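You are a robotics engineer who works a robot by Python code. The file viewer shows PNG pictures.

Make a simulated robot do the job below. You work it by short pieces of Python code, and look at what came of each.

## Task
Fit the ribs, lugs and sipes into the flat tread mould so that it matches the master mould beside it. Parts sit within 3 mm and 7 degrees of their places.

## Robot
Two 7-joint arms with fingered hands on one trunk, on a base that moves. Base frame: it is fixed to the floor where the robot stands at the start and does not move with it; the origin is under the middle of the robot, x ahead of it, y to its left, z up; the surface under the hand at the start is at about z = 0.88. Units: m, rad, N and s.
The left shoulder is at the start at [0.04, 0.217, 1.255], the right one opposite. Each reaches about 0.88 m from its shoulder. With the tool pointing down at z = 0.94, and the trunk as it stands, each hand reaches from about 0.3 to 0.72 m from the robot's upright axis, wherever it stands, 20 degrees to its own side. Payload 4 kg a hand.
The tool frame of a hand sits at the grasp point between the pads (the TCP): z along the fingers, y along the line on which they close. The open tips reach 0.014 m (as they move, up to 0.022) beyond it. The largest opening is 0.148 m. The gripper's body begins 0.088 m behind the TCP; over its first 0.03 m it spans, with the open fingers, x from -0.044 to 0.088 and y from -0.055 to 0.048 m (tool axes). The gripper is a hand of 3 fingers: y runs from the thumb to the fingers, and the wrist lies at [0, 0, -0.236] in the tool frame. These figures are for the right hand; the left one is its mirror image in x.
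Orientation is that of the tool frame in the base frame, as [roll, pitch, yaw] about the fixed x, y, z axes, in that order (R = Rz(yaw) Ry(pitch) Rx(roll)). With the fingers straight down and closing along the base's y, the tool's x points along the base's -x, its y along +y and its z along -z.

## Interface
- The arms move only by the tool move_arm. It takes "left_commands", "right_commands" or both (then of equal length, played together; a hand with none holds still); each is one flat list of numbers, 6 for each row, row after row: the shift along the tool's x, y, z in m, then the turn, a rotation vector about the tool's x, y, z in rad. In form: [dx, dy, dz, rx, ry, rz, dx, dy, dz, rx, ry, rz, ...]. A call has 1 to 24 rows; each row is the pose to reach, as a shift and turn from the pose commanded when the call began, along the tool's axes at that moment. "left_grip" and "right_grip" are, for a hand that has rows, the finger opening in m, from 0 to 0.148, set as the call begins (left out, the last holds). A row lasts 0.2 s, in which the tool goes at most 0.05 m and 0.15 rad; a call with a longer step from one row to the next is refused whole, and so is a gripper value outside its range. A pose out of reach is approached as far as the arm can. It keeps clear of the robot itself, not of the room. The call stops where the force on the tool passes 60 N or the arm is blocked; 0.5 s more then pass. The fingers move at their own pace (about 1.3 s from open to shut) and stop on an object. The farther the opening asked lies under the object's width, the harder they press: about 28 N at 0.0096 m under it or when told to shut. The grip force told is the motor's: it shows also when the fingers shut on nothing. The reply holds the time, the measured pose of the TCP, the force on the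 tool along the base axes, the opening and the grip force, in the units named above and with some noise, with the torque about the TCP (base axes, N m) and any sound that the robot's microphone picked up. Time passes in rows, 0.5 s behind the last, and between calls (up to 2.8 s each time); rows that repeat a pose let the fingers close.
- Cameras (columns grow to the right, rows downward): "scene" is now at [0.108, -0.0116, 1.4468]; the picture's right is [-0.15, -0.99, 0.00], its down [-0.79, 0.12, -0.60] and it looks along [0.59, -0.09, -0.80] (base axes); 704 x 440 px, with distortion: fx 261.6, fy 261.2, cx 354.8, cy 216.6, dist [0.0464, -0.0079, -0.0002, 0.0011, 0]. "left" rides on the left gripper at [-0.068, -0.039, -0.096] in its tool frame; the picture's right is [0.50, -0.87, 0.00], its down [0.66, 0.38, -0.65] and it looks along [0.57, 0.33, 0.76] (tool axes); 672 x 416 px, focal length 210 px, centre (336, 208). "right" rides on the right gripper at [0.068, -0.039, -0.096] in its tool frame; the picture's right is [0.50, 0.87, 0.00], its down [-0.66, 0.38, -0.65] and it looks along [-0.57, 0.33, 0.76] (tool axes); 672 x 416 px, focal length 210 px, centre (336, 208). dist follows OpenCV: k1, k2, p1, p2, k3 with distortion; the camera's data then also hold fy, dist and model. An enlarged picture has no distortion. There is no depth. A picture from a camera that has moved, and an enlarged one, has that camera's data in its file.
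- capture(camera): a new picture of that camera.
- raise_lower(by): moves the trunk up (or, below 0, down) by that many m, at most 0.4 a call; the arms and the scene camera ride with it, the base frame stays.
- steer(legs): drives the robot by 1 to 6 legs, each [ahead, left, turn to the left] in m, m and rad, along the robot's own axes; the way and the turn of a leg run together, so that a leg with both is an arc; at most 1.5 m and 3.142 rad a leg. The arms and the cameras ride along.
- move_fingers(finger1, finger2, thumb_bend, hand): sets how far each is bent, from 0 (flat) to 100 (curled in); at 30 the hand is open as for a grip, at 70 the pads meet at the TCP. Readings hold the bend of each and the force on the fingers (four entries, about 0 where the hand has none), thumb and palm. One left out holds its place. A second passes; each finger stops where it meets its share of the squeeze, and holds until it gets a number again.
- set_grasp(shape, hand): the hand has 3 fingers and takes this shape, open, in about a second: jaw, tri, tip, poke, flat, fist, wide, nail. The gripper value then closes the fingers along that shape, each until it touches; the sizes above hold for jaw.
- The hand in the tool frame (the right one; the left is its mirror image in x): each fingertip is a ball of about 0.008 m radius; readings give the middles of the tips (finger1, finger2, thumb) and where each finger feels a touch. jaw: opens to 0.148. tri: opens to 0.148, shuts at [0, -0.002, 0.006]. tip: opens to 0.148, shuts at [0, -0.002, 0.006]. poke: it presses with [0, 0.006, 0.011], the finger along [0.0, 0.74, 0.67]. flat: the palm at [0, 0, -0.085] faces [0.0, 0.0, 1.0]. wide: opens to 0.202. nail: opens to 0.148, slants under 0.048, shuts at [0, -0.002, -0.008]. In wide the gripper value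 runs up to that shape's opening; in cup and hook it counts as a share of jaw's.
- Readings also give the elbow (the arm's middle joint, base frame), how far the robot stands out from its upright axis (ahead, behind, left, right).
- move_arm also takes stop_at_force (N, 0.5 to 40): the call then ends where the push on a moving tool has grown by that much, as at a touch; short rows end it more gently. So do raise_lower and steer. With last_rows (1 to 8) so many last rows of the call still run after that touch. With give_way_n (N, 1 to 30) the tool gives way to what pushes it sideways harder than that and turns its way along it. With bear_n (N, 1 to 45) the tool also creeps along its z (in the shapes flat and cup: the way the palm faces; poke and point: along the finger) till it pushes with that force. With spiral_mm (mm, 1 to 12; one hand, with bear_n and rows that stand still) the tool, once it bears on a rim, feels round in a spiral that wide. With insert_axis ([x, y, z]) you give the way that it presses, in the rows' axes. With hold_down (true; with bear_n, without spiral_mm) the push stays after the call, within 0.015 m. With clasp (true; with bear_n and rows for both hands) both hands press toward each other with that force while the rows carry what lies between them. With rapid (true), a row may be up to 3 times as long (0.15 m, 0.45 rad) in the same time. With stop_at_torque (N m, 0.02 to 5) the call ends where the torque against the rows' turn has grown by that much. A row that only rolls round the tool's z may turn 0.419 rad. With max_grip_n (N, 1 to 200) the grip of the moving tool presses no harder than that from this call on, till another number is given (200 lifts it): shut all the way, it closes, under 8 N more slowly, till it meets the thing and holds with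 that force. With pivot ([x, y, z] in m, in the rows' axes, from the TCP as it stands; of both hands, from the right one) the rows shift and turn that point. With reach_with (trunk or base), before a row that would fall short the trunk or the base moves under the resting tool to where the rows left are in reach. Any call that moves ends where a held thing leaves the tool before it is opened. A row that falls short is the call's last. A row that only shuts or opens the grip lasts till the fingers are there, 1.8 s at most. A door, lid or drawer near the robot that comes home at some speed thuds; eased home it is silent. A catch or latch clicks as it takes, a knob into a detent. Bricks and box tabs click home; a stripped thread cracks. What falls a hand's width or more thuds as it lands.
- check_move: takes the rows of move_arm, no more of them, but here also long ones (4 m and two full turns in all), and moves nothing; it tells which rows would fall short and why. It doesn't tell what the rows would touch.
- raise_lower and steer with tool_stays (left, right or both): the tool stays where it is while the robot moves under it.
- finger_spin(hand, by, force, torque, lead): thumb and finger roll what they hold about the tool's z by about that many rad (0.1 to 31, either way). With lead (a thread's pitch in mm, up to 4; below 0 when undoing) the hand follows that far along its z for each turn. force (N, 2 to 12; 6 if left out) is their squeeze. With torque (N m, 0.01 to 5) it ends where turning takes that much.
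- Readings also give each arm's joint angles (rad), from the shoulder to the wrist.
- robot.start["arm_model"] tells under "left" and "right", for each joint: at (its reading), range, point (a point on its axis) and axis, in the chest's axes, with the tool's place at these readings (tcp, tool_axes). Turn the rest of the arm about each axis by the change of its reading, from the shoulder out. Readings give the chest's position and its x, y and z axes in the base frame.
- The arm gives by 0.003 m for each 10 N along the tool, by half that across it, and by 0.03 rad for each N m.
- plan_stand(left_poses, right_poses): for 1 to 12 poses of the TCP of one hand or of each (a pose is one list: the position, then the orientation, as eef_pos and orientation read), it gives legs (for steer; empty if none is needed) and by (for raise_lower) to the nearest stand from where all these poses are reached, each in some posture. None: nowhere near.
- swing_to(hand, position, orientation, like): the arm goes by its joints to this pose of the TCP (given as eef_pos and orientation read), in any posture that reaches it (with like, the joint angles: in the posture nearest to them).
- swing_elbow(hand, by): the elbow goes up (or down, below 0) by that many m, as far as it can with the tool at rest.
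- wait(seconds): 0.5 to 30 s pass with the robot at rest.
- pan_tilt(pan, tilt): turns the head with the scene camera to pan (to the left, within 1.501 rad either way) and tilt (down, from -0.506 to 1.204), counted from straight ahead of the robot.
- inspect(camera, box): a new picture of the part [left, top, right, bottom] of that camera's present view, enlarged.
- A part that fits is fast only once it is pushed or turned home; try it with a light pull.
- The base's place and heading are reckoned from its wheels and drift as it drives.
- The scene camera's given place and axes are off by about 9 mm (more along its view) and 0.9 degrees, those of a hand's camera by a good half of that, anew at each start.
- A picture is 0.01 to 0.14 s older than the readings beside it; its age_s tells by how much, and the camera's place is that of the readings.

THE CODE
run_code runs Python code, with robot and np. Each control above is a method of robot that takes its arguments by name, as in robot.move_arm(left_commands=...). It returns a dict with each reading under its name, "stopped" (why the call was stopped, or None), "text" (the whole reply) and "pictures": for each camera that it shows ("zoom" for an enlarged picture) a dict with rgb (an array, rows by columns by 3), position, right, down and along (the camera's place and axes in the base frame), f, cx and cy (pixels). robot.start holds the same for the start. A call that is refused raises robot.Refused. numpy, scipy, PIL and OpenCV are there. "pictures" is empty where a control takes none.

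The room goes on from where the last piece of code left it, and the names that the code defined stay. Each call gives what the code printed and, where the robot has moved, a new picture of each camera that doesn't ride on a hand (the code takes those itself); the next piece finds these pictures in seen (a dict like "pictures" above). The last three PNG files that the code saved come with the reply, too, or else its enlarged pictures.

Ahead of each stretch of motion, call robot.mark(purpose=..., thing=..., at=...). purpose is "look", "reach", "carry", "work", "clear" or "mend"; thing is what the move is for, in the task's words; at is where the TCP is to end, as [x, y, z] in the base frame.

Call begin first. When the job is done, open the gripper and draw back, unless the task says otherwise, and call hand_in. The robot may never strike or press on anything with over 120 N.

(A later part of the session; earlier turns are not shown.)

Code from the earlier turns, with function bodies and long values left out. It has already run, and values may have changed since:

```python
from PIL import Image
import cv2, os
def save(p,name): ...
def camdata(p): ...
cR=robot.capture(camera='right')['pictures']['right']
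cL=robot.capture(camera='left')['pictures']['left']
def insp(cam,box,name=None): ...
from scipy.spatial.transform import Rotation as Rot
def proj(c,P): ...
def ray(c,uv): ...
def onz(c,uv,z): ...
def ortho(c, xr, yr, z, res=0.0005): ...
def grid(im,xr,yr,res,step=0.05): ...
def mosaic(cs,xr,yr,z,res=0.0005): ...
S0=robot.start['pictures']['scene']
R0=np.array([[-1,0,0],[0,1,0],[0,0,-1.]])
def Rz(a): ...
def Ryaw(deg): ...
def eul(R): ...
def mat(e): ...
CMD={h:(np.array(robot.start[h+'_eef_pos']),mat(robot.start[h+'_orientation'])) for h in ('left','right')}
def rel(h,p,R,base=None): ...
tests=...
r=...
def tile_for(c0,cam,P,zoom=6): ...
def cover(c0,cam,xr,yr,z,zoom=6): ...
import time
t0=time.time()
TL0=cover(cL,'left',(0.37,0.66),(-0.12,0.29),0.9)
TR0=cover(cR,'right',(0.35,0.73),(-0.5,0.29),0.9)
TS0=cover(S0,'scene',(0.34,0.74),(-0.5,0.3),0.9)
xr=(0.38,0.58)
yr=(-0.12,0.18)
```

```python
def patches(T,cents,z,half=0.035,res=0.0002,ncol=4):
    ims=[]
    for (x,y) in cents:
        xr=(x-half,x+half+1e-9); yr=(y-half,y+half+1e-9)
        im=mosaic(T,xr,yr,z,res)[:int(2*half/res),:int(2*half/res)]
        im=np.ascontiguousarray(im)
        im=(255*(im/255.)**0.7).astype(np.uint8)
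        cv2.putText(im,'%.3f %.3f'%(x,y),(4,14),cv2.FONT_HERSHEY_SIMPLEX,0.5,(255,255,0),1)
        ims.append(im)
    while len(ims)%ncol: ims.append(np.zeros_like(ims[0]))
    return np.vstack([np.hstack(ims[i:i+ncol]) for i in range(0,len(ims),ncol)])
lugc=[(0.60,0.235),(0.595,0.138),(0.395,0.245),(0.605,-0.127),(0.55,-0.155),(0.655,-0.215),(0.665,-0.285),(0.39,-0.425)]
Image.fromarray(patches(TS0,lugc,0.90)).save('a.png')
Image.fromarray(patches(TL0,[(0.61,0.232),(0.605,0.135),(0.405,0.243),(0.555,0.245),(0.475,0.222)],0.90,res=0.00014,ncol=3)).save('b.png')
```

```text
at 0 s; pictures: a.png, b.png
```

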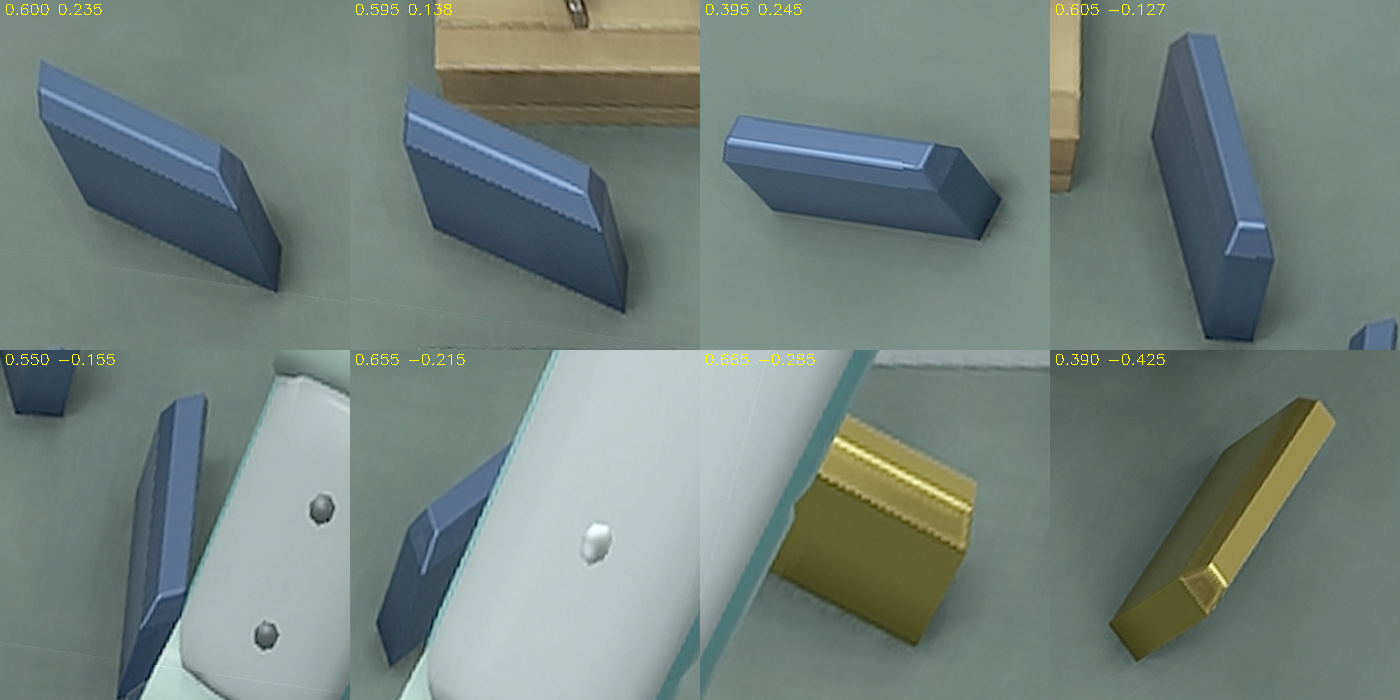

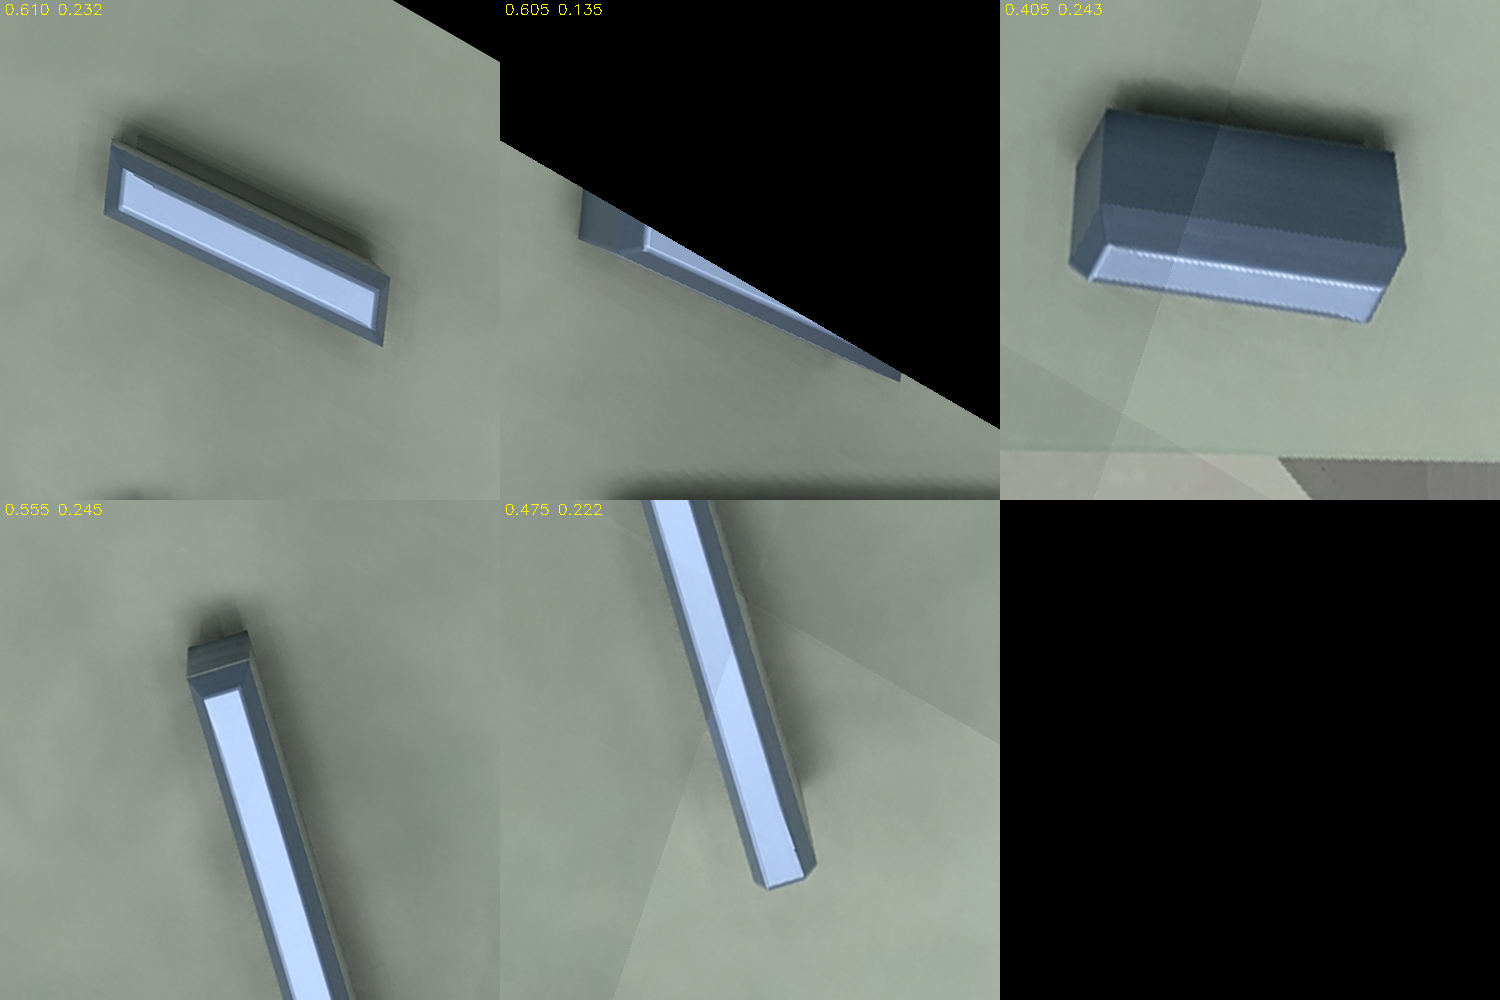

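```python
lib=r'''
import numpy as np, cv2
from scipy.spatial.transform import Rotation as Rot
from scipy.optimize import least_squares
from scipy.ndimage import map_coordinates, gaussian_filter1d
class View:
    """tiles of one camera pose stitched into one pinhole picture"""
    def __init__(s,cam,tiles,f=None):
        s.cam=cam; t=tiles[0]
        s.p=np.array(t['position'],float); R=np.array([t['right'],t['down'],t['along']],float).T
        u,_,vt=np.linalg.svd(R); s.R=u@vt
        s.f=f or max(t['f'] for t in tiles)
        lo=np.min([[-t['cx']/t['f'],-t['cy']/t['f']] for t in tiles],0)
        hi=np.max([[(t['rgb'].shape[1]-t['cx'])/t['f'],(t['rgb'].shape[0]-t['cy'])/t['f']] for t in tiles],0)
        W,H=np.ceil((hi-lo)*s.f).astype(int); s.c=-lo*s.f
        acc=np.zeros((H,W,3),np.float32); ws=np.zeros((H,W),np.float32)
        for t in tiles:
            k=s.f/t['f']; h,w=t['rgb'].shape[:2]
            M=np.array([[k,0,s.c[0]-k*(t['cx']-.5)],[0,k,s.c[1]-k*(t['cy']-.5)]])
            wt=np.minimum.outer(np.minimum(np.arange(h),np.arange(h)[::-1]),np.minimum(np.arange(w),np.arange(w)[::-1])).astype(np.float32)
            wt=np.clip(wt-1,0,30)*(1/k)**4
            wi=cv2.warpAffine(wt,M,(W,H)); acc+=cv2.warpAffine(np.asarray(t['rgb'],np.float32),M,(W,H),flags=cv2.INTER_CUBIC,borderMode=cv2.BORDER_REPLICATE)*wi[...,None]; ws+=wi
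        s.ok=ws>1e-6; s.im=np.clip(acc/np.maximum(ws,1e-6)[...,None],0,255).astype(np.uint8)
        s.d=np.zeros(6)   # correction in camera axes: shift, rotvec
    def pose(s,d=None):
        d=s.d if d is None else d
        return s.p+s.R@d[:3], s.R@Rot.from_rotvec(d[3:]).as_matrix()
    def proj(s,P,d=None):
        p,R=s.pose(d); q=(np.asarray(P)-p)@R
        return q[...,:2]/np.maximum(q[...,2:],1e-3)*s.f+s.c
    def ray(s,uv,d=None):
        p,R=s.pose(d); uv=np.asarray(uv,float); x=(uv-s.c)/s.f
        r=np.concatenate([x,np.ones_like(x[...,:1])],-1)@R.T
        return p,r/np.linalg.norm(r,axis=-1,keepdims=True)
    def onz(s,uv,z):
        p,r=s.ray(uv); return p+r*((z-p[2])/r[...,2])[...,None]
    def samp(s,uv):
        uv=uv.astype(np.float32); sh=uv.shape[:-1]
        o=np.stack([map_coordinates(s.im[...,k],[uv[...,1].ravel(),uv[...,0].ravel()],order=1,output=np.float32) for k in range(3)],-1).reshape(sh+(3,))
        ok=map_coordinates(s.ok.view(np.uint8),[uv[...,1].ravel(),uv[...,0].ravel()],order=0).reshape(sh)>0
        return o,ok
    def ortho(s,xr,yr,z,res):
        xs=np.arange(xr[1],xr[0],-res); ys=np.arange(yr[1],yr[0],-res)
        X,Y=np.meshgrid(xs,ys,indexing='ij')
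        uv=s.proj(np.stack([X,Y,np.full_like(X,z)],-1)).astype(np.float32)
        return cv2.remap(s.im,uv[...,0],uv[...,1],cv2.INTER_LINEAR)
def Rz(a):
    c,s=np.cos(a),np.sin(a); return np.array([[c,-s,0],[s,c,0],[0,0,1.]])
# mould frame: x across (away from robot), y along (to the left), z up from the top face.
DN=['lp','lv','lh','lw','la','sp','sh','sw','sa','rv','rw','ru','rl','ch']
D0=np.array([.040,.0571,.0414,.0102,np.radians(20),.022,.032,.0025,np.radians(15),.02615,.0098,.062,.116,.001])
def slots(D):
    lp,lv,lh,lw,la,sp,sh,sw,sa,rv,rw,ru,rl,ch=D; out={}
    def par(cx,cy,h,w,a):
        hw=w/2/np.cos(a); t=np.tan(a)*h/2
        return np.array([[cx-h/2,cy-t-hw],[cx+h/2,cy+t-hw],[cx+h/2,cy+t+hw],[cx-h/2,cy-t+hw]])
    for i in range(6):
        out['F%d'%(i+1)]=par(lv,(2.5-i)*lp,lh,lw,la); out['N%d'%(i+1)]=par(-lv,(2.5-i)*lp,lh,lw,-la)
    for i in range(11): out['S%d'%(i+1)]=par(0,(5-i)*sp,sh,sw,sa)
    for n,sx,sy in (('RFL',1,1),('RFR',1,-1),('RNL',-1,1),('RNR',-1,-1)): out[n]=par(sx*rv,sy*ru,rw,rl,0)
    return out
def slot_samples(D,skip=(),step=0.003):
    S=slots(D); idx=[]
    for k,(n,q) in enumerate(S.items()):
        if n in skip: continue
        for e in range(4):
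            L=np.linalg.norm(q[(e+1)%4]-q[e])
            if L<0.005: continue
            m=max(2,int((L-0.003)/step))
            for t in np.linspace(0.0025/L,1-0.0025/L,m): idx.append((k,e,t))
    return np.array(idx)
def slot_pts(D,idx,camp):
    """points on the dark outline seen from camp (mould frame), tangents, inward normals"""
    Q=np.array(list(slots(D).values())); k=idx[:,0].astype(int); e=idx[:,1].astype(int); t=idx[:,2:3]
    a=Q[k,e]; b=Q[k,(e+1)%4]; T=b-a; T/=np.linalg.norm(T,axis=1,keepdims=True)
    N=np.stack([-T[:,1],T[:,0]],1); P=a+(b-a)*t; ch=D[-1]
    v=camp[:2]-P; tn=-(v*N).sum(1)/camp[2]      # >0: camera stands outside this edge (near side)
    top=tn>1
    P3=np.concatenate([P-N*ch*top[:,None],np.where(top,0,-ch)[:,None]],1)
    z=np.zeros((len(P),1))
    return P3,np.hstack([T,z]),np.hstack([N,z]),tn
def mould_T(M): return np.array(M[:3]),Rz(M[3])@Rot.from_rotvec([M[4],M[5],0] if len(M)>4 else [0,0,0]).as_matrix()
def search(V,P,T,N,rng,mode='dark',sig=1.0,minc=4,along=0.001):
    """look along the picture normal for an edge; gives found pixel, normal, strength, px per m"""
    u=V.proj(P); ut=(V.proj(P+T*1e-4)-u)/1e-4; t=ut/np.linalg.norm(ut,axis=1,keepdims=True)
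    n=np.stack([-t[:,1],t[:,0]],1); sgn=((V.proj(P+N*1e-4)-u)*n).sum(1)/1e-4; n*=np.sign(sgn)[:,None]
    p,R=V.pose(); dep=(P-p)@R[:,2]; sc=V.f/np.maximum(dep,0.02)
    K=int(np.ceil(rng*np.median(sc)))+4; ks=np.arange(-K,K+.1,0.5); js=np.linspace(-1,1,7)*along
    g=u[:,None,None,:]+ks[None,:,None,None]*n[:,None,None,:]+js[None,None,:,None]*ut[:,None,None,:]
    I,ok=V.samp(g); ok=ok.all((1,2))&(dep>0.02); I=I.mean(2)
    if mode=='dark':
        L=np.log(I.mean(-1)+25)*60; G=-gaussian_filter1d(L,sig*2,axis=1,order=1)*2
    elif mode=='any':
        G=np.linalg.norm(gaussian_filter1d(np.log(I+25)*60,sig*2,axis=1,order=1),axis=-1)*2/1.7
    else: G=mode(I,sig)
    G2=np.where(np.abs(ks)[None,:]<=rng*sc[:,None]+0.5,G,-1e9); G2[:,:1]=G2[:,-1:]=-1e9
    j=G2.argmax(1); r=np.arange(len(j)); g0,g1,g2=G[r,j-1],G[r,j],G[r,np.minimum(j+1,len(ks)-1)]
    off=ks[j]+0.5*np.clip(0.5*(g0-g2)/np.minimum(g0-2*g1+g2,-1e-6),-1,1)
    ok&=(g1>minc)&(g1>=g0)&(g1>=g2)
    return u+off[:,None]*n,n,g1,sc,ok,I,ks,off
def colored(I):
    mx=I.max(-1); mn=I.min(-1)
    teal=(I[...,1]-I[...,0]>0.28*I[...,1]+4)&(I[...,2]-I[...,0]>0.2*I[...,1]+4)
    blue=(I[...,2]-I[...,0]>0.25*I[...,2]+5); gold=(I[...,0]-I[...,2]>0.4*I[...,0]+8)
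    return teal|blue|gold
def mould_match(V,M,D,rng,skip=(),minc=2.5,step=0.003):
    idx=slot_samples(D,skip,step); p,R=mould_T(M); cp=(V.pose()[0]-p)@R
    P,T,N,tn=slot_pts(D,idx,cp)
    uv,n,g,sc,ok,I,ks,off=search(V,P@R.T+p,T@R.T,N@R.T,rng,minc=minc,sig=1.5)
    ok&=colored(I).mean(1)<0.15
    ok&=np.abs(tn)<1.6
    return dict(idx=idx[ok],uv=uv[ok],n=n[ok],sc=sc[ok],g=g[ok],cp=cp)
def mould_res(V,M,D,m,d=None):
    p,R=mould_T(M); P=slot_pts(D,m['idx'],m['cp'])[0]
    return ((V.proj(P@R.T+p,d)-m['uv'])*m['n']).sum(1)/m['sc']
def coarse_mould(V,M,D,half=0.012,res=0.0004,skip=(),yaws=(0,)):
    p,R=mould_T(M); xr=(p[0]-0.11,p[0]+0.11); yr=(p[1]-0.155,p[1]+0.155)
    o=V.ortho(xr,yr,p[2]-D[-1],res).astype(np.float32); val=(o.sum(-1)>0)&~colored(o)
    L=np.log(o.mean(-1)+25); w=val.astype(np.float32)
    L=(L-cv2.GaussianBlur(L*w,(0,0),0.008/res)/np.maximum(cv2.GaussianBlur(w,(0,0),0.008/res),1e-3))*w
    best=None
    for dy in yaws:
        t=np.zeros_like(L)
        for n,q in slots(D).items():
            if n in skip: continue
            Q=q@Rz(M[3]+dy)[:2,:2].T+p[:2]
            cv2.fillPoly(t,[np.round(np.stack([(yr[1]-Q[:,1])/res,(xr[1]-Q[:,0])/res],1)*16).astype(np.int32)],-1.,cv2.LINE_8,4)
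        t=t-cv2.GaussianBlur(t,(0,0),0.008/res); h=int(half/res)
        c=cv2.matchTemplate(L.astype(np.float32),t[h:-h,h:-h].astype(np.float32),cv2.TM_CCORR); i,j=np.unravel_index(c.argmax(),c.shape)
        if best is None or c.max()>best[0]: best=(c.max(),-(i-h)*res,-(j-h)*res,dy)
    M2=np.array(M,float); M2[0]+=best[1]; M2[1]+=best[2]; M2[3]+=best[3]; return M2
def fit_mould(V,M,D,skip=(),free=(0,1,2,3,4,5),rngs=(0.0015,0.001,0.0006),prior=None):
    M=np.array(list(M)+[0]*(6-len(M)),float); free=list(free); M0=M.copy()
    for rng in rngs:
        m=mould_match(V,M,D,rng,skip)
        def f(x):
            Mm=M.copy(); Mm[free]=x; r=mould_res(V,Mm,D,m)/0.00015
            return r
        s=least_squares(f,M[free],loss='cauchy',x_scale=1e-3); M[free]=s.x
    return M,m,s.fun*0.00015
def draw(V,polys,pad=30,maxw=1400,gamma=0.8,box=None,extra=None):
    U=[(V.proj(P),c) for P,c in polys]; A=np.vstack([u for u,c in U])
    lo=np.maximum(A.min(0)-pad,0).astype(int); hi=np.minimum(A.max(0)+pad,V.im.shape[1::-1]).astype(int)
    if box is not None: lo,hi=np.maximum(np.array(box[:2]),0).astype(int),np.minimum(np.array(box[2:]),V.im.shape[1::-1]).astype(int)
    k=min(maxw/(hi[0]-lo[0]),maxw*0.75/(hi[1]-lo[1]))
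    im=cv2.resize(V.im[lo[1]:hi[1],lo[0]:hi[0]],None,fx=k,fy=k,interpolation=cv2.INTER_AREA if k<1 else cv2.INTER_CUBIC)
    im=(255*(im/255.)**gamma).astype(np.uint8)
    for u,c in U:
        q=np.round(np.clip((u-lo+.5)*k-.5,-1e5,1e5)*16).astype(np.int32)
        if len(q)==1: cv2.circle(im,tuple(int(a) for a in q[0]),40,c,1,cv2.LINE_AA,4)
        else: cv2.polylines(im,[q],len(q)>2,c,1,cv2.LINE_AA,4)
    return im
def mould_polys(M,D,col=(255,0,0),only=None):
    p,R=mould_T(M)
    return [(np.hstack([q,np.full((4,1),-D[-1])])@R.T+p,col) for n,q in slots(D).items() if only is None or n in only]
'''
open('vlib.py','w').write(lib); exec(lib)
VS0=View('scene',TS0);VL0=View('left',TL0);VR0=View('right',TR0)
Minit=np.array([0.478,0.025,0.898,-0.015,0,0])
Ms={}
for V in (VS0,VL0,VR0):
    M=coarse_mould(V,Minit,D0,yaws=np.radians([-1,-.5,0,.5,1]))
    M,m,r=fit_mould(V,M,D0,rngs=(0.002,0.0015,0.001,0.0007)); Ms[V.cam]=M
    print(V.cam,np.round(M,4),len(r),np.median(np.abs(r))*1e3)
    Image.fromarray(draw(V,mould_polys(M,D0))).save('f%s.png'%V.cam)
```

```text
scene [ 0.4769  0.0317  0.8954 -0.0124  0.0043 -0.0094] 870 0.17069569284828917
left [ 0.4736  0.0209  0.8965 -0.0225 -0.0036  0.0065] 637 0.19602949884839396
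right [ 4.798e-01  2.590e-02  8.999e-01 -1.020e-02  2.600e-03  8.000e-04] 889 0.17023080129308119
at 0 s; pictures: fscene.png, fleft.png, fright.png
```

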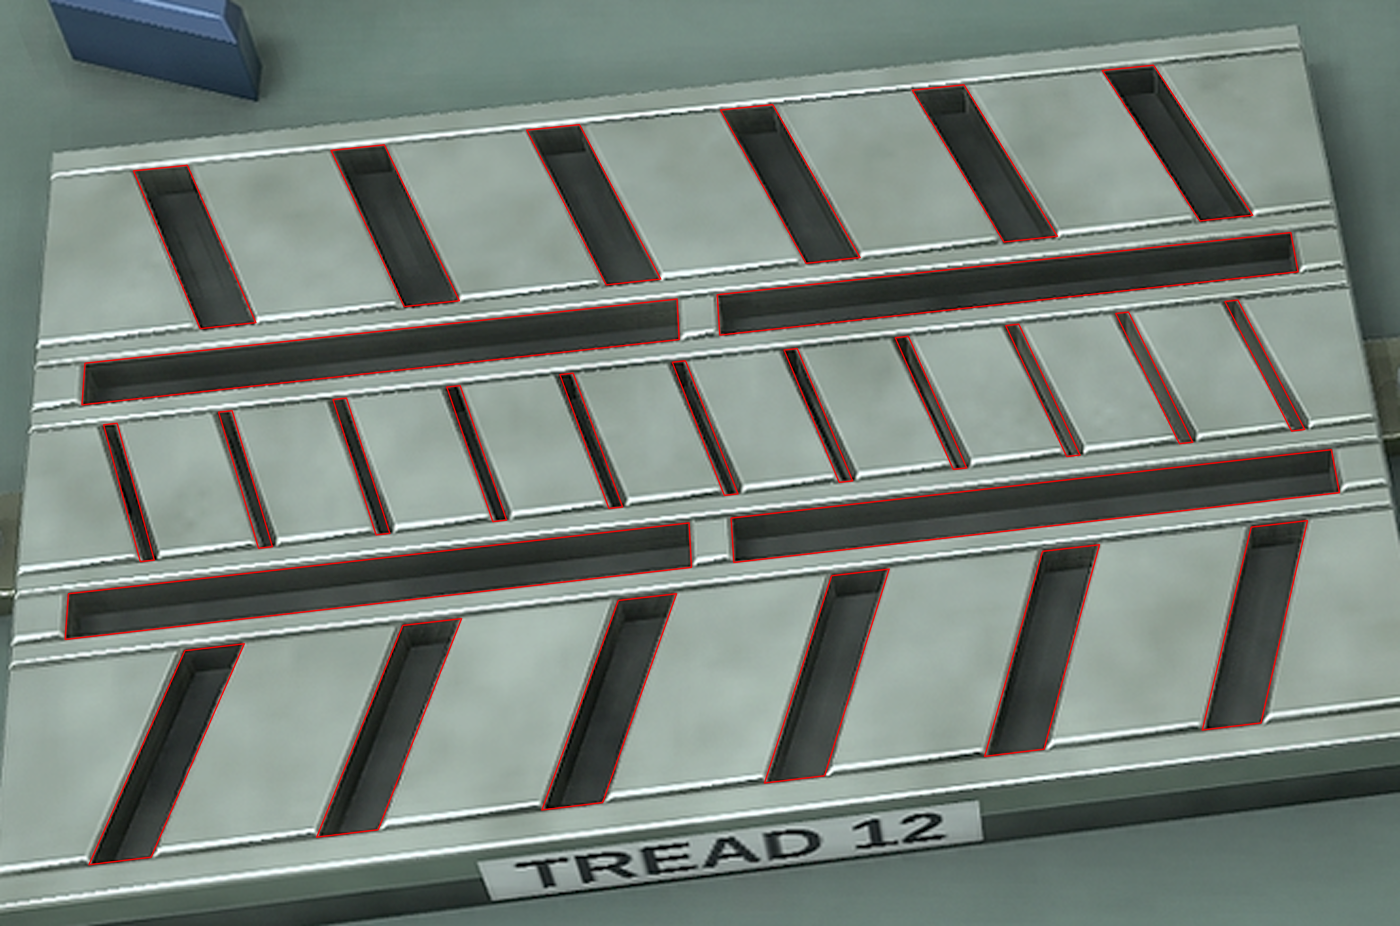

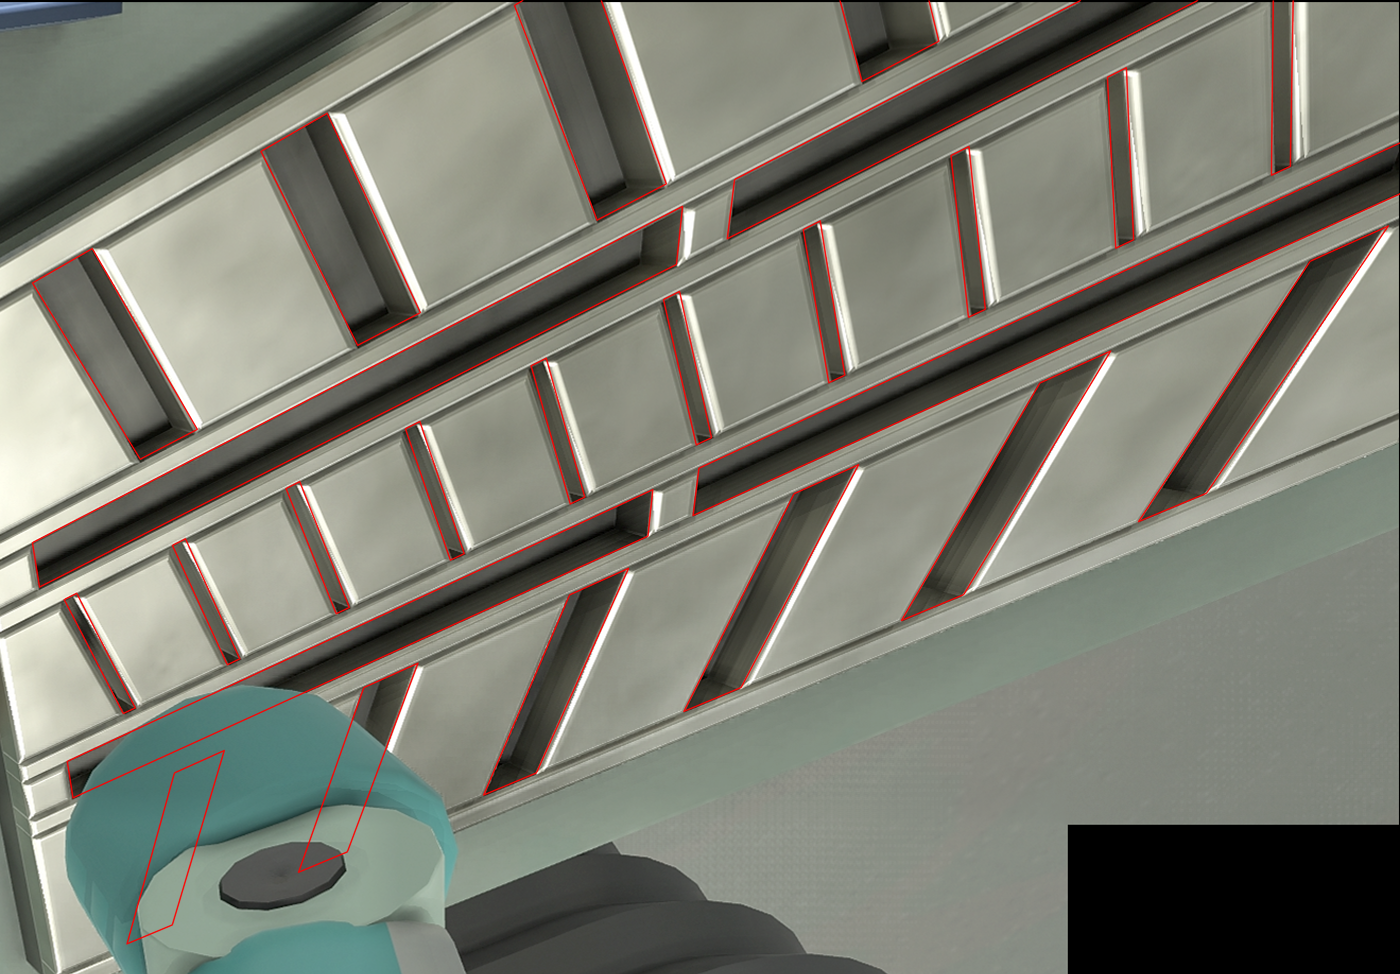

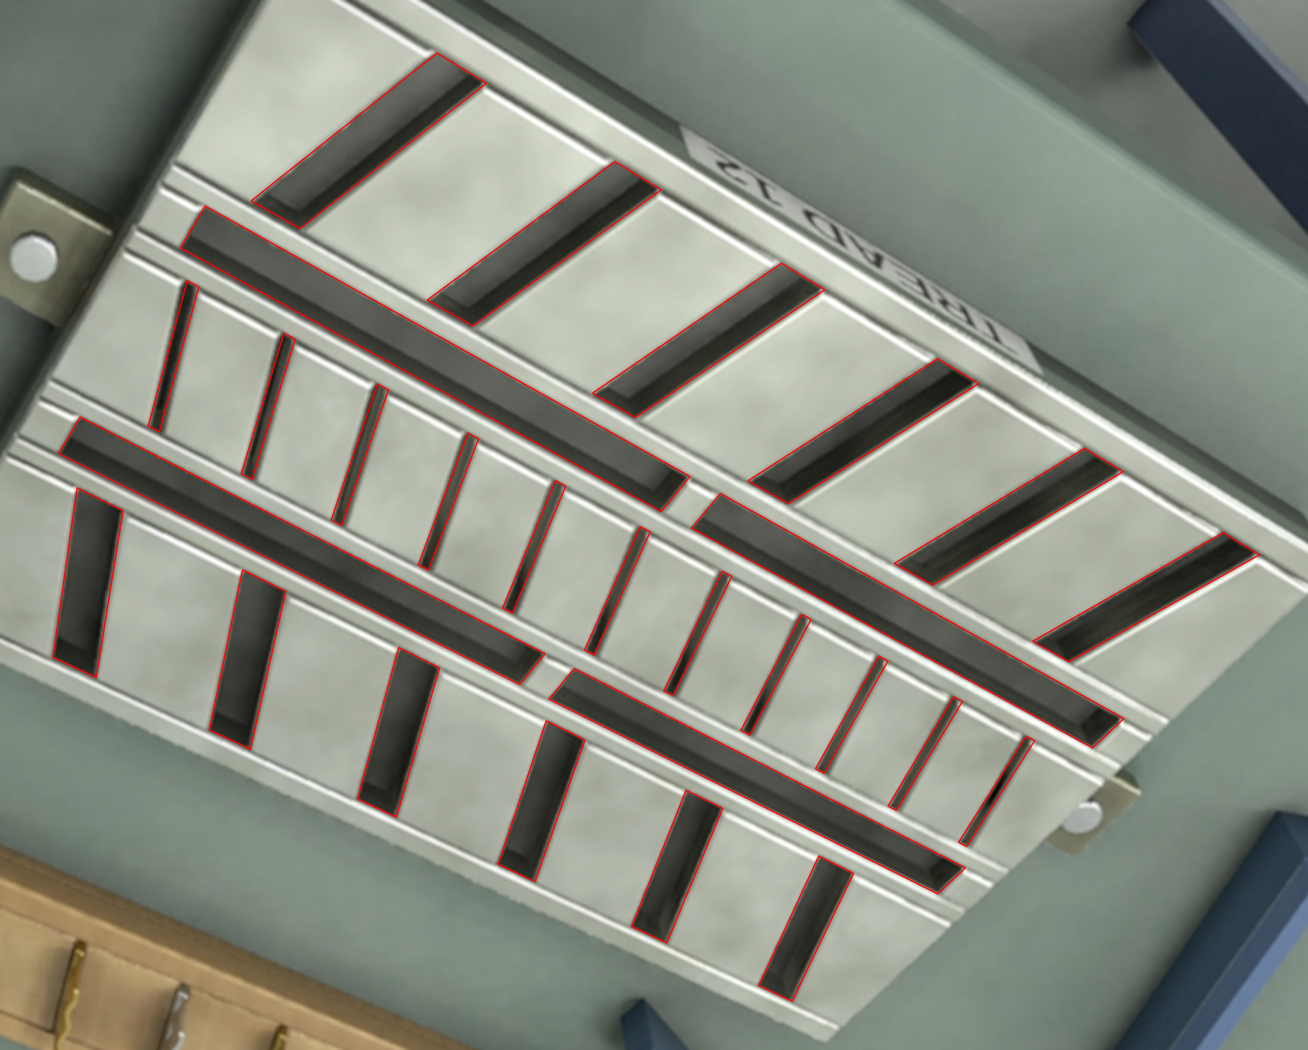

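```python
D=D0.copy(); VV=[VS0,VL0,VR0]
for it in range(3):
    ms=[mould_match(V,Ms[V.cam],D,0.0008) for V in VV]
    def f(x):
        Dd=D.copy(); Dd[1:-1]=x[:12]
        return np.concatenate([mould_res(V,x[12+6*i:18+6*i],Dd,ms[i])/0.00012 for i,V in enumerate(VV)])
    s=least_squares(f,np.concatenate([D[1:-1]]+[Ms[V.cam] for V in VV]),loss='cauchy',x_scale=1e-3)
    D[1:-1]=s.x[:12]
    for i,V in enumerate(VV): Ms[V.cam]=s.x[12+6*i:18+6*i]
print({n:round(v*1e3,2) if n[1]!='a' else round(np.degrees(v),2) for n,v in zip(DN,D)}, np.median(np.abs(s.fun))*0.12)
for k in Ms: print(k,np.round(Ms[k],4))
# fuse
SIG={'scene':np.array([.004,.004,.007,.009,.009,.009]),'left':np.array([.003,.003,.003,.005,.005,.005]),'right':np.array([.003,.003,.003,.005,.005,.005])}
for i,V in enumerate(VV):
    # start from the correction that maps this view's estimate on the common guess
    pass
def f(x):
    M=list(x[:4])+[0,0]
    return np.concatenate([mould_res(V,M,D,ms[i],x[4+6*i:10+6*i])/0.0004 for i,V in enumerate(VV)]+[x[4+6*i:10+6*i]/SIG[V.cam] for i,V in enumerate(VV)])
s=least_squares(f,np.concatenate([Minit[:4],np.zeros(18)]),x_scale=1e-3)
MM=np.array(list(s.x[:4])+[0,0]); print(MM)
CAL={}
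for i,V in enumerate(VV): V.d=s.x[4+6*i:10+6*i].copy(); CAL[V.cam]=V.d.copy(); print(V.cam,np.round(V.d*1e3,1))
```

```text
{'lp': np.float64(40.0), 'lv': np.float64(57.15), 'lh': np.float64(42.3), 'lw': np.float64(10.09), 'la': np.float64(19.48), 'sp': np.float64(21.98), 'sh': np.float64(2735.85), 'sw': np.float64(2.68), 'sa': np.float64(16.67), 'rv': np.float64(26.05), 'rw': np.float64(10.26), 'ru': np.float64(62.05), 'rl': np.float64(116.03), 'ch': np.float64(1.0)} 0.09317240042730275
scene [ 0.4768  0.0317  0.8956 -0.0118  0.0044 -0.0045]
left [ 0.4738  0.0213  0.8971 -0.0224 -0.0027  0.0022]
right [ 0.4798  0.0258  0.9001 -0.0075  0.0028  0.0067]
[ 0.47918202  0.02340053  0.89753751 -0.0146654   0.          0.        ]
scene [ 4.7 -4.8  0.7 -1.3  4.7 -0.1]
left [-3.4  0.  -1.6  1.3  2.5 -8.2]
right [ 2.6 -4.5 -0.2 -3.1 -9.5  1.1]
at 0 s; pictures: none, as the robot has not moved
```

```python
D=D0.copy()
for V in VV: V.d=np.zeros(6)
fr=[1,2,3,4,5,7,8,9,10,11,12]; nf=len(fr)
for it in range(4):
    ms=[mould_match(V,Ms[V.cam],D,0.001) for V in VV]
    def f(x):
        Dd=D.copy(); Dd[fr]=x[:nf]
        return np.concatenate([mould_res(V,x[nf+6*i:nf+6+6*i],Dd,ms[i])/0.00012 for i,V in enumerate(VV)])
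    s=least_squares(f,np.concatenate([D[fr]]+[Ms[V.cam] for V in VV]),loss='cauchy',x_scale=1e-3)
    D[fr]=s.x[:nf]
    for i,V in enumerate(VV): Ms[V.cam]=s.x[nf+6*i:nf+6+6*i]
def showD(D): print({n:float(round(v*1e3,2) if n[1]!='a' else round(np.degrees(v),2)) for n,v in zip(DN,D)})
showD(D); print(np.median(np.abs(s.fun))*0.12)
for k in Ms: print(k,np.round(Ms[k],4))
def f(x):
    M=list(x[:4])+[0,0]
    return np.concatenate([mould_res(V,M,D,ms[i],x[4+6*i:10+6*i])/0.0004 for i,V in enumerate(VV)]+[x[4+6*i:10+6*i]/SIG[V.cam] for i,V in enumerate(VV)])
s=least_squares(f,np.concatenate([Minit[:4],np.zeros(18)]),x_scale=1e-3)
MM=np.array(list(s.x[:4])+[0,0]); print(MM)
for i,V in enumerate(VV): V.d=s.x[4+6*i:10+6*i].copy(); CAL[V.cam]=V.d.copy(); print(V.cam,np.round(V.d*1e3,1))
lib2=r'''
# part frame: x along the long axis, y across, z up from the bottom. dims: L,W,H1 (shoulder),H,inset,skew
def part_verts(dm,sg):
    L,W,H1,H,ins,sk=dm; t=np.tan(sk)*sg
    def ring(l,w,z): return [[-l/2-t*w/2,-w/2,z],[l/2-t*w/2,-w/2,z],[l/2+t*w/2,w/2,z],[-l/2+t*w/2,w/2,z]]
    return np.array(ring(L,W,0)+ring(L,W,H1)+ring(L-2*ins/np.cos(sk),W-2*ins,H))
FACES=[[3,2,1,0]]+[[i,(i+1)%4,(i+1)%4+4,i+4] for i in range(4)]+[[i+4,(i+1)%4+4,(i+1)%4+8,i+8] for i in range(4)]+[[8,9,10,11]]
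EDG={}
for fi,fc in enumerate(FACES):
    for a,b in zip(fc,fc[1:]+fc[:1]): EDG.setdefault((min(a,b),max(a,b)),[]).append(fi)
def part_edges(Wv,camp):
    vis=[]
    for fc in FACES:
        n=np.cross(Wv[fc[2]]-Wv[fc[0]],Wv[fc[3]]-Wv[fc[1]]); n/=np.linalg.norm(n); v=camp-Wv[fc].mean(0); vis.append(n@v/np.linalg.norm(v))
    return [(a,b,int(vis[f[0]]>0)+int(vis[f[1]]>0),min(abs(vis[f[0]]),abs(vis[f[1]]))) for (a,b),f in EDG.items() if vis[f[0]]>0 or vis[f[1]]>0]
def poseT(X):
    X=list(X)+[0]*(6-len(X)); return np.array(X[:3]),Rz(X[3])@Rot.from_rotvec([X[4],X[5],0]).as_matrix()
def part_world(X,dm,sg):
    p,R=poseT(X); return part_verts(dm,sg)@R.T+p
def colfeat(I,col):
    s=I.sum(-1)+30
    if col=='blue': return (I[...,2]-0.5*I[...,1]-0.5*I[...,0])/s*300
    return (0.6*I[...,0]+0.4*I[...,1]-I[...,2])/s*200
def isteal(I): return (I[...,1]-I[...,0]>0.25*I[...,1]+3)&(I[...,2]<I[...,1]*1.12+2)
def part_match(V,Wv,col,rng,inner=True,step=0.002,zmin=None,mask=None):
    cp=V.pose()[0]; idx=[]
    for a,b,nv,mv in part_edges(Wv,cp):
        if nv==2 and (not inner or mv<0.1): continue
        L=np.linalg.norm(Wv[a]-Wv[b]); m=max(1,int((L-0.001)/step))
        for t in (np.linspace(0.0015/L,1-0.0015/L,m) if m>1 else [0.5]): idx.append((a,b,t,nv))
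    idx=np.array(idx); a=idx[:,0].astype(int); b=idx[:,1].astype(int); t=idx[:,2:3]
    P=Wv[a]*(1-t)+Wv[b]*t; T=Wv[b]-Wv[a]; T/=np.linalg.norm(T,axis=1,keepdims=True); N=Wv.mean(0)-P
    sil=idx[:,3]==1
    def msil(I,sig):
        c=gaussian_filter1d(colfeat(I,col),sig*2,axis=1,order=1)*2
        return c
    r1=search(V,P,T,N,rng,mode=msil,minc=1.0,along=0.0006,sig=1.2); r2=search(V,P,T,N,min(rng,0.0008),mode='any',minc=1.5,along=0.0006)
    uv=np.where(sil[:,None],r1[0],r2[0]); ok=np.where(sil,r1[4],r2[4]); I=r1[5]; ks=r1[6]
    ins=ks[None,:]>r1[7][:,None]+2; cf=(colfeat(I,col)*ins).sum(1)/np.maximum(ins.sum(1),1)
    ok&=np.where(sil,cf>12,colfeat(r2[5],col).min(1)>10)
    ok&=isteal(I).mean(1)<0.1
    if zmin is not None: ok&=P[:,2]>zmin
    if mask is not None: ok&=mask(P)
    return dict(a=a[ok],b=b[ok],t=t[ok],uv=uv[ok],n=r1[1][ok],sc=r1[3][ok],sil=sil[ok])
def part_res(V,Wv,m,d=None):
    P=Wv[m['a']]*(1-m['t'])+Wv[m['b']]*m['t']
    return ((V.proj(P,d)-m['uv'])*m['n']).sum(1)/m['sc']
def part_polys(V,Wv,col=(255,255,0)): return [(Wv[[a,b]],col) for a,b,nv,mv in part_edges(Wv,V.pose()[0])]
def coarse_part(V,X,dm,sg,col,half=0.012,yaws=np.radians(np.arange(-8,8.1,2)),res=0.0004):
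    zc=X[2]+dm[3]/2; h=dm[0]/2+half+0.03; xr=(X[0]-h,X[0]+h); yr=(X[1]-h,X[1]+h)
    o=V.ortho(xr,yr,zc,res).astype(np.float32); cf=colfeat(o,col); red=(o[...,0]>1.8*o[...,1])&(o[...,0]>80)
    F=np.where(((cf>(14 if col=='blue' else 20))&~isteal(o))|red,1.,-1.).astype(np.float32); F[(o.sum(-1)==0)|isteal(o)]=0; best=None; hh=int(half/res)
    for dy in yaws:
        Xd=np.array(X,float); Xd[3]+=dy; Q=V.onz(V.proj(part_world(Xd,dm,sg)),zc)
        hull=cv2.convexHull(np.round(np.stack([(yr[1]-Q[:,1])/res,(xr[1]-Q[:,0])/res],1)*16).astype(np.int32))
        t=np.zeros_like(F); cv2.fillPoly(t,[hull],1.,cv2.LINE_8,4); t=2*t-cv2.dilate(t,np.ones((11,11)))
        c=cv2.matchTemplate(F,t[hh:-hh,hh:-hh],cv2.TM_CCORR); i,j=np.unravel_index(c.argmax(),c.shape)
        if best is None or c.max()>best[0]: best=(c.max(),-(i-hh)*res,-(j-hh)*res,dy)
    X2=np.array(X,float); X2[0]+=best[1]; X2[1]+=best[2]; X2[3]+=best[3]; return X2
def fit_part(Vs,X,dm,sg,col,free=(0,1,3),rngs=(0.002,0.0012,0.0007),**kw):
    X=np.array(list(X)+[0]*(6-len(X)),float); free=list(free)
    for rng in rngs:
        ms=[part_match(V,part_world(X,dm,sg),col,rng,inner=rng<0.0015,**kw) for V in Vs]
        def f(x):
            Y=X.copy(); Y[free]=x; W=part_world(Y,dm,sg)
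            return np.concatenate([part_res(V,W,m)/0.0002 for V,m in zip(Vs,ms)]+[(x-X[free])/0.01])
        s=least_squares(f,X[free],loss='cauchy',x_scale=1e-3); X[free]=s.x
    return X,ms,s.fun*0.0002
def montage(ims,ncol,size=(460,360)):
    out=[]
    for im in ims:
        k=min(size[0]/im.shape[1],size[1]/im.shape[0]); im=cv2.resize(im,None,fx=k,fy=k,interpolation=cv2.INTER_AREA)
        o=np.zeros((size[1],size[0],3),np.uint8); o[:min(size[1],im.shape[0]),:min(size[0],im.shape[1])]=im[:size[1],:size[0]]; out.append(o)
    while len(out)%ncol: out.append(np.zeros_like(out[0]))
    return np.vstack([np.hstack(out[i:i+ncol]) for i in range(0,len(out),ncol)])
'''
open('vlib2.py','w').write(lib2); exec(lib2)
ZT=MM[2]-0.018
DM={'lug':np.array([.0435,.009,.020,.026,.0018,np.radians(20)]),'rib':np.array([.115,.009,.020,.026,.0018,0])}
# sg=+1: far-row type (end edge at axis+70 deg)
PARTS={'n1':('lug',-1,'blue',.608,.232,64),'n2':('lug',-1,'blue',.598,.132,64),'f3':('lug',1,'blue',.405,.24,82),'f4':('lug',1,'blue',.603,-.132,13),
'n5':('lug',-1,'blue',.553,-.16,-6),'f6':('lug',1,'blue',.658,-.215,-50),'gn':('lug',-1,'gold',.668,-.29,60),'gf':('lug',1,'gold',.392,-.43,-35),
'ribL':('rib',0,'blue',.512,.232,16),'ribA':('rib',0,'blue',.468,-.156,0),'ribB':('rib',0,'blue',.665,-.39,65),'ribP':('rib',0,'blue',.403,-.325,90)}
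PX={}
for n,(k,sg,col,x,y,a) in PARTS.items():
    V=VR0 if n in('f6','ribA','n5') else VS0
    X=coarse_part(V,[x,y,ZT,np.radians(a),0,0],DM[k],sg,col); PX[n]=X
ims=[]
for n in ('n1','f3','ribL'):
    k,sg,col=PARTS[n][:3]
    for V in VV: ims.append(draw(V,part_polys(V,part_world(PX[n],DM[k],sg)),maxw=480))
Image.fromarray(montage(ims,3)).save('a.png')
for n in PX: print(n,np.round(PX[n][:3],4),np.degrees(PX[n][3]))
```

```text
{'lp': 40.0, 'lv': 57.17, 'lh': 42.33, 'lw': 10.09, 'la': 19.47, 'sp': 21.98, 'sh': 32.0, 'sw': 2.72, 'sa': 17.02, 'rv': 26.07, 'rw': 10.28, 'ru': 62.05, 'rl': 116.04, 'ch': 1.0}
0.08293259412445966
scene [ 0.4768  0.0317  0.8956 -0.0116  0.0046 -0.0032]
left [ 0.4737  0.0213  0.897  -0.0222 -0.003   0.0023]
right [ 0.4797  0.0258  0.9001 -0.0076  0.0026  0.0069]
[ 0.47881742  0.02359916  0.89777779 -0.01514373  0.          0.        ]
scene [ 3.3 -3.7 -0.1  0.1  6.6  0.3]
left [-3.4  0.4 -1.8  1.2  1.8 -7.7]
right [ 1.5 -4.5 -0.1 -2.9 -6.5  1.9]
n1 [0.6104 0.2332 0.8798] 66.0
n2 [0.6012 0.134  0.8798] 66.0
f3 [0.4026 0.2444 0.8798] 82.0
f4 [ 0.6126 -0.1356  0.8798] 15.000000000000002
n5 [ 0.5558 -0.1644  0.8798] -4.000000000000001
f6 [ 0.6676 -0.2206  0.8798] -52.0
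gn [ 0.6768 -0.2984  0.8798] 57.99999999999999
gf [ 0.396  -0.4416  0.8798] -32.99999999999999
ribL [0.5112 0.234  0.8798] 18.0
ribA [ 0.4644 -0.1592  0.8798] 0.0
ribB [ 0.6606 -0.398   0.8798] 59.00000000000001
ribP [ 0.405  -0.3306  0.8798] 92.0
at 0 s; pictures: a.png
```

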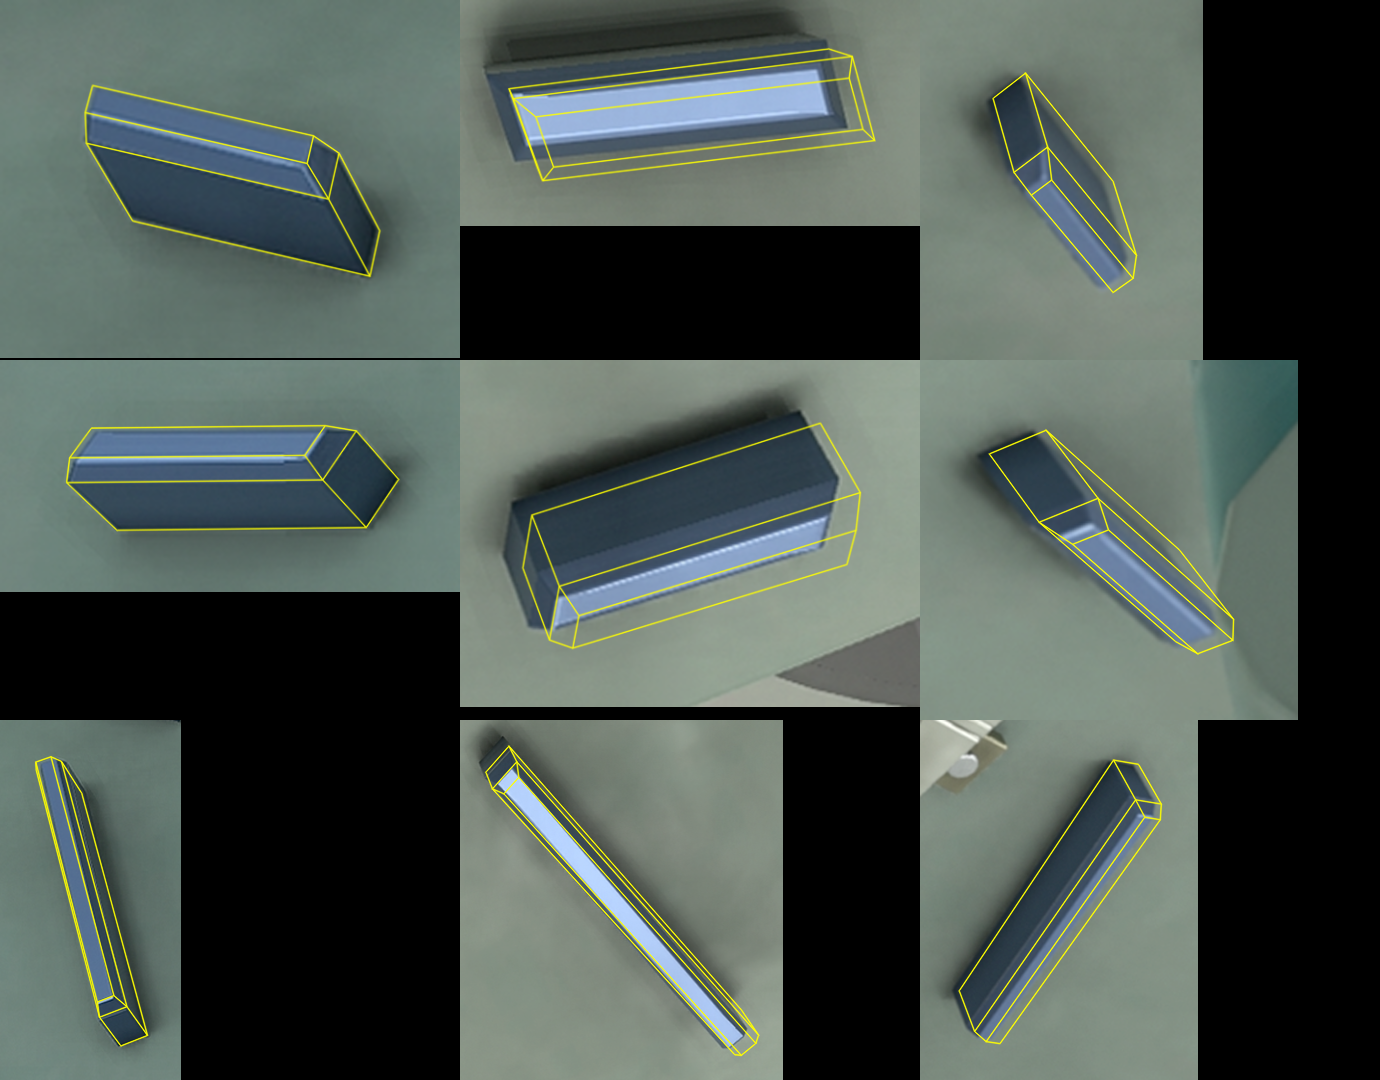

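```python
vis={'scene':['n1','n2','f3','f4','gf','ribL','ribP'],'left':['n1','f3','ribL'],'right':['n1','n2','f3','f4','n5','f6','ribL','ribA','ribP']}
VD={V.cam:V for V in VV}
PV={}
for c in vis:
    for n in vis[c]:
        k,sg,col=PARTS[n][:3]
        X=coarse_part(VD[c],PX[n],DM[k],sg,col,half=0.008,yaws=np.radians([-2,-1,0,1,2]))
        X,m,r=fit_part([VD[c]],X,DM[k],sg,col); PV[c,n]=m[0]
        print(c,n,np.round(X[:2]*1e3,1),round(np.degrees(X[3]),2),len(r),round(np.median(np.abs(r))*1e3,2))
names=sorted(set(sum(vis.values(),[])))
def unpack(x):
    M=list(x[:4])+[0,0]; zt=x[4]; ds={c:x[5+6*i:11+6*i] for i,c in enumerate(VD)}
    dm={'lug':np.array([*x[23:28],D[4]]),'rib':np.array([*x[28:33],0])}
    px={n:np.array([x[33+3*i],x[34+3*i],zt,x[35+3*i],0,0]) for i,n in enumerate(names)}
    return M,zt,ds,dm,px
x=np.concatenate([MM[:4],[ZT]]+[VD[c].d for c in VD]+[DM['lug'][:5],DM['rib'][:5]]+[PX[n][[0,1,3]] for n in names])
for it in range(4):
    def f(x):
        M,zt,ds,dm,px=unpack(x)
        return np.concatenate([mould_res(VD[c],M,D,ms[i],ds[c])/0.0002 for i,c in enumerate(VD)]+
          [part_res(VD[c],part_world(px[n],dm[PARTS[n][0]],PARTS[n][1]),m,ds[c])/0.0002 for (c,n),m in PV.items()]+[ds[c]/SIG[c]*.5 for c in VD])
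    s=least_squares(f,x,loss='soft_l1' if it==0 else 'cauchy',x_scale=1e-3,max_nfev=40); x=s.x
    M,ZT,ds,DM,px=unpack(x); PX.update(px); MM=np.array(M)
    for c in VD: VD[c].d=ds[c].copy(); CAL[c]=ds[c].copy()
    ms=[mould_match(VD[c],MM,D,0.0008) for c in VD]
    for (c,n) in PV: PV[c,n]=part_match(VD[c],part_world(PX[n],DM[PARTS[n][0]],PARTS[n][1]),PARTS[n][2],0.0008)
print(MM,ZT,np.median(np.abs(s.fun))*.2); print({k:np.round(v*1e3,2) for k,v in DM.items()}); print({k:np.round(v*1e3,1) for k,v in CAL.items()})
ims=[]
for n in ('n1','f3','ribL'):
    k,sg,col=PARTS[n][:3]
    for V in VV: ims.append(draw(V,part_polys(V,part_world(PX[n],DM[k],sg)),maxw=480))
Image.fromarray(montage(ims,3)).save('a.png')
```

```text
scene n1 [610.5 233.5] 64.54 118 0.23
scene n2 [601.1 133.8] 65.64 112 0.12
scene f3 [402.2 244.1] 81.26 123 0.22
scene f4 [ 612.3 -135.5] 14.81 109 0.19
scene gf [ 395.7 -441.3] -33.73 122 0.19
scene ribL [510.1 233.1] 17.01 252 0.2
scene ribP [ 404.5 -330. ] 91.16 252 0.25
left n1 [613.1 235.4] 65.17 89 0.15
left f3 [406.6 246.5] 81.89 120 0.24
left ribL [515.5 236. ] 17.09 130 0.16
right n1 [611.5 232. ] 64.5 98 0.26
right n2 [601.4 131.8] 65.34 119 0.26
right f3 [403.  240.3] 81.31 84 0.27
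right f4 [ 614.4 -137.9] 11.29 49 0.21
right n5 [ 555.2 -164.9] -5.44 72 0.06
right f6 [ 666.3 -220.5] -51.86 121 0.23
right ribL [511.2 230.4] 17.36 208 0.11
right ribA [ 463.9 -159.2] -0.49 124 0.27
right ribP [ 406.  -331.6] 90.97 245 0.26
[ 0.47730903  0.02403172  0.8974932  -0.01574832  0.          0.        ] 0.8758625447102605 0.10139439986616368
{'lug': array([ 43.35,   8.88,  19.7 ,  24.86,   1.55, 339.8 ]), 'rib': array([114.9 ,   8.6 ,  17.94,  24.95,   1.47,   0.  ])}
{'scene': array([ 4.3, -4.4, -0.5, -3. ,  4.9,  0.1]), 'left': array([-3.4, -0.1, -0.2, -0.1,  2.6, -4.6]), 'right': array([ 1.3, -3.6, -0.5,  1.5, -4. ,  3.3])}
at 0 s; pictures: a.png
```

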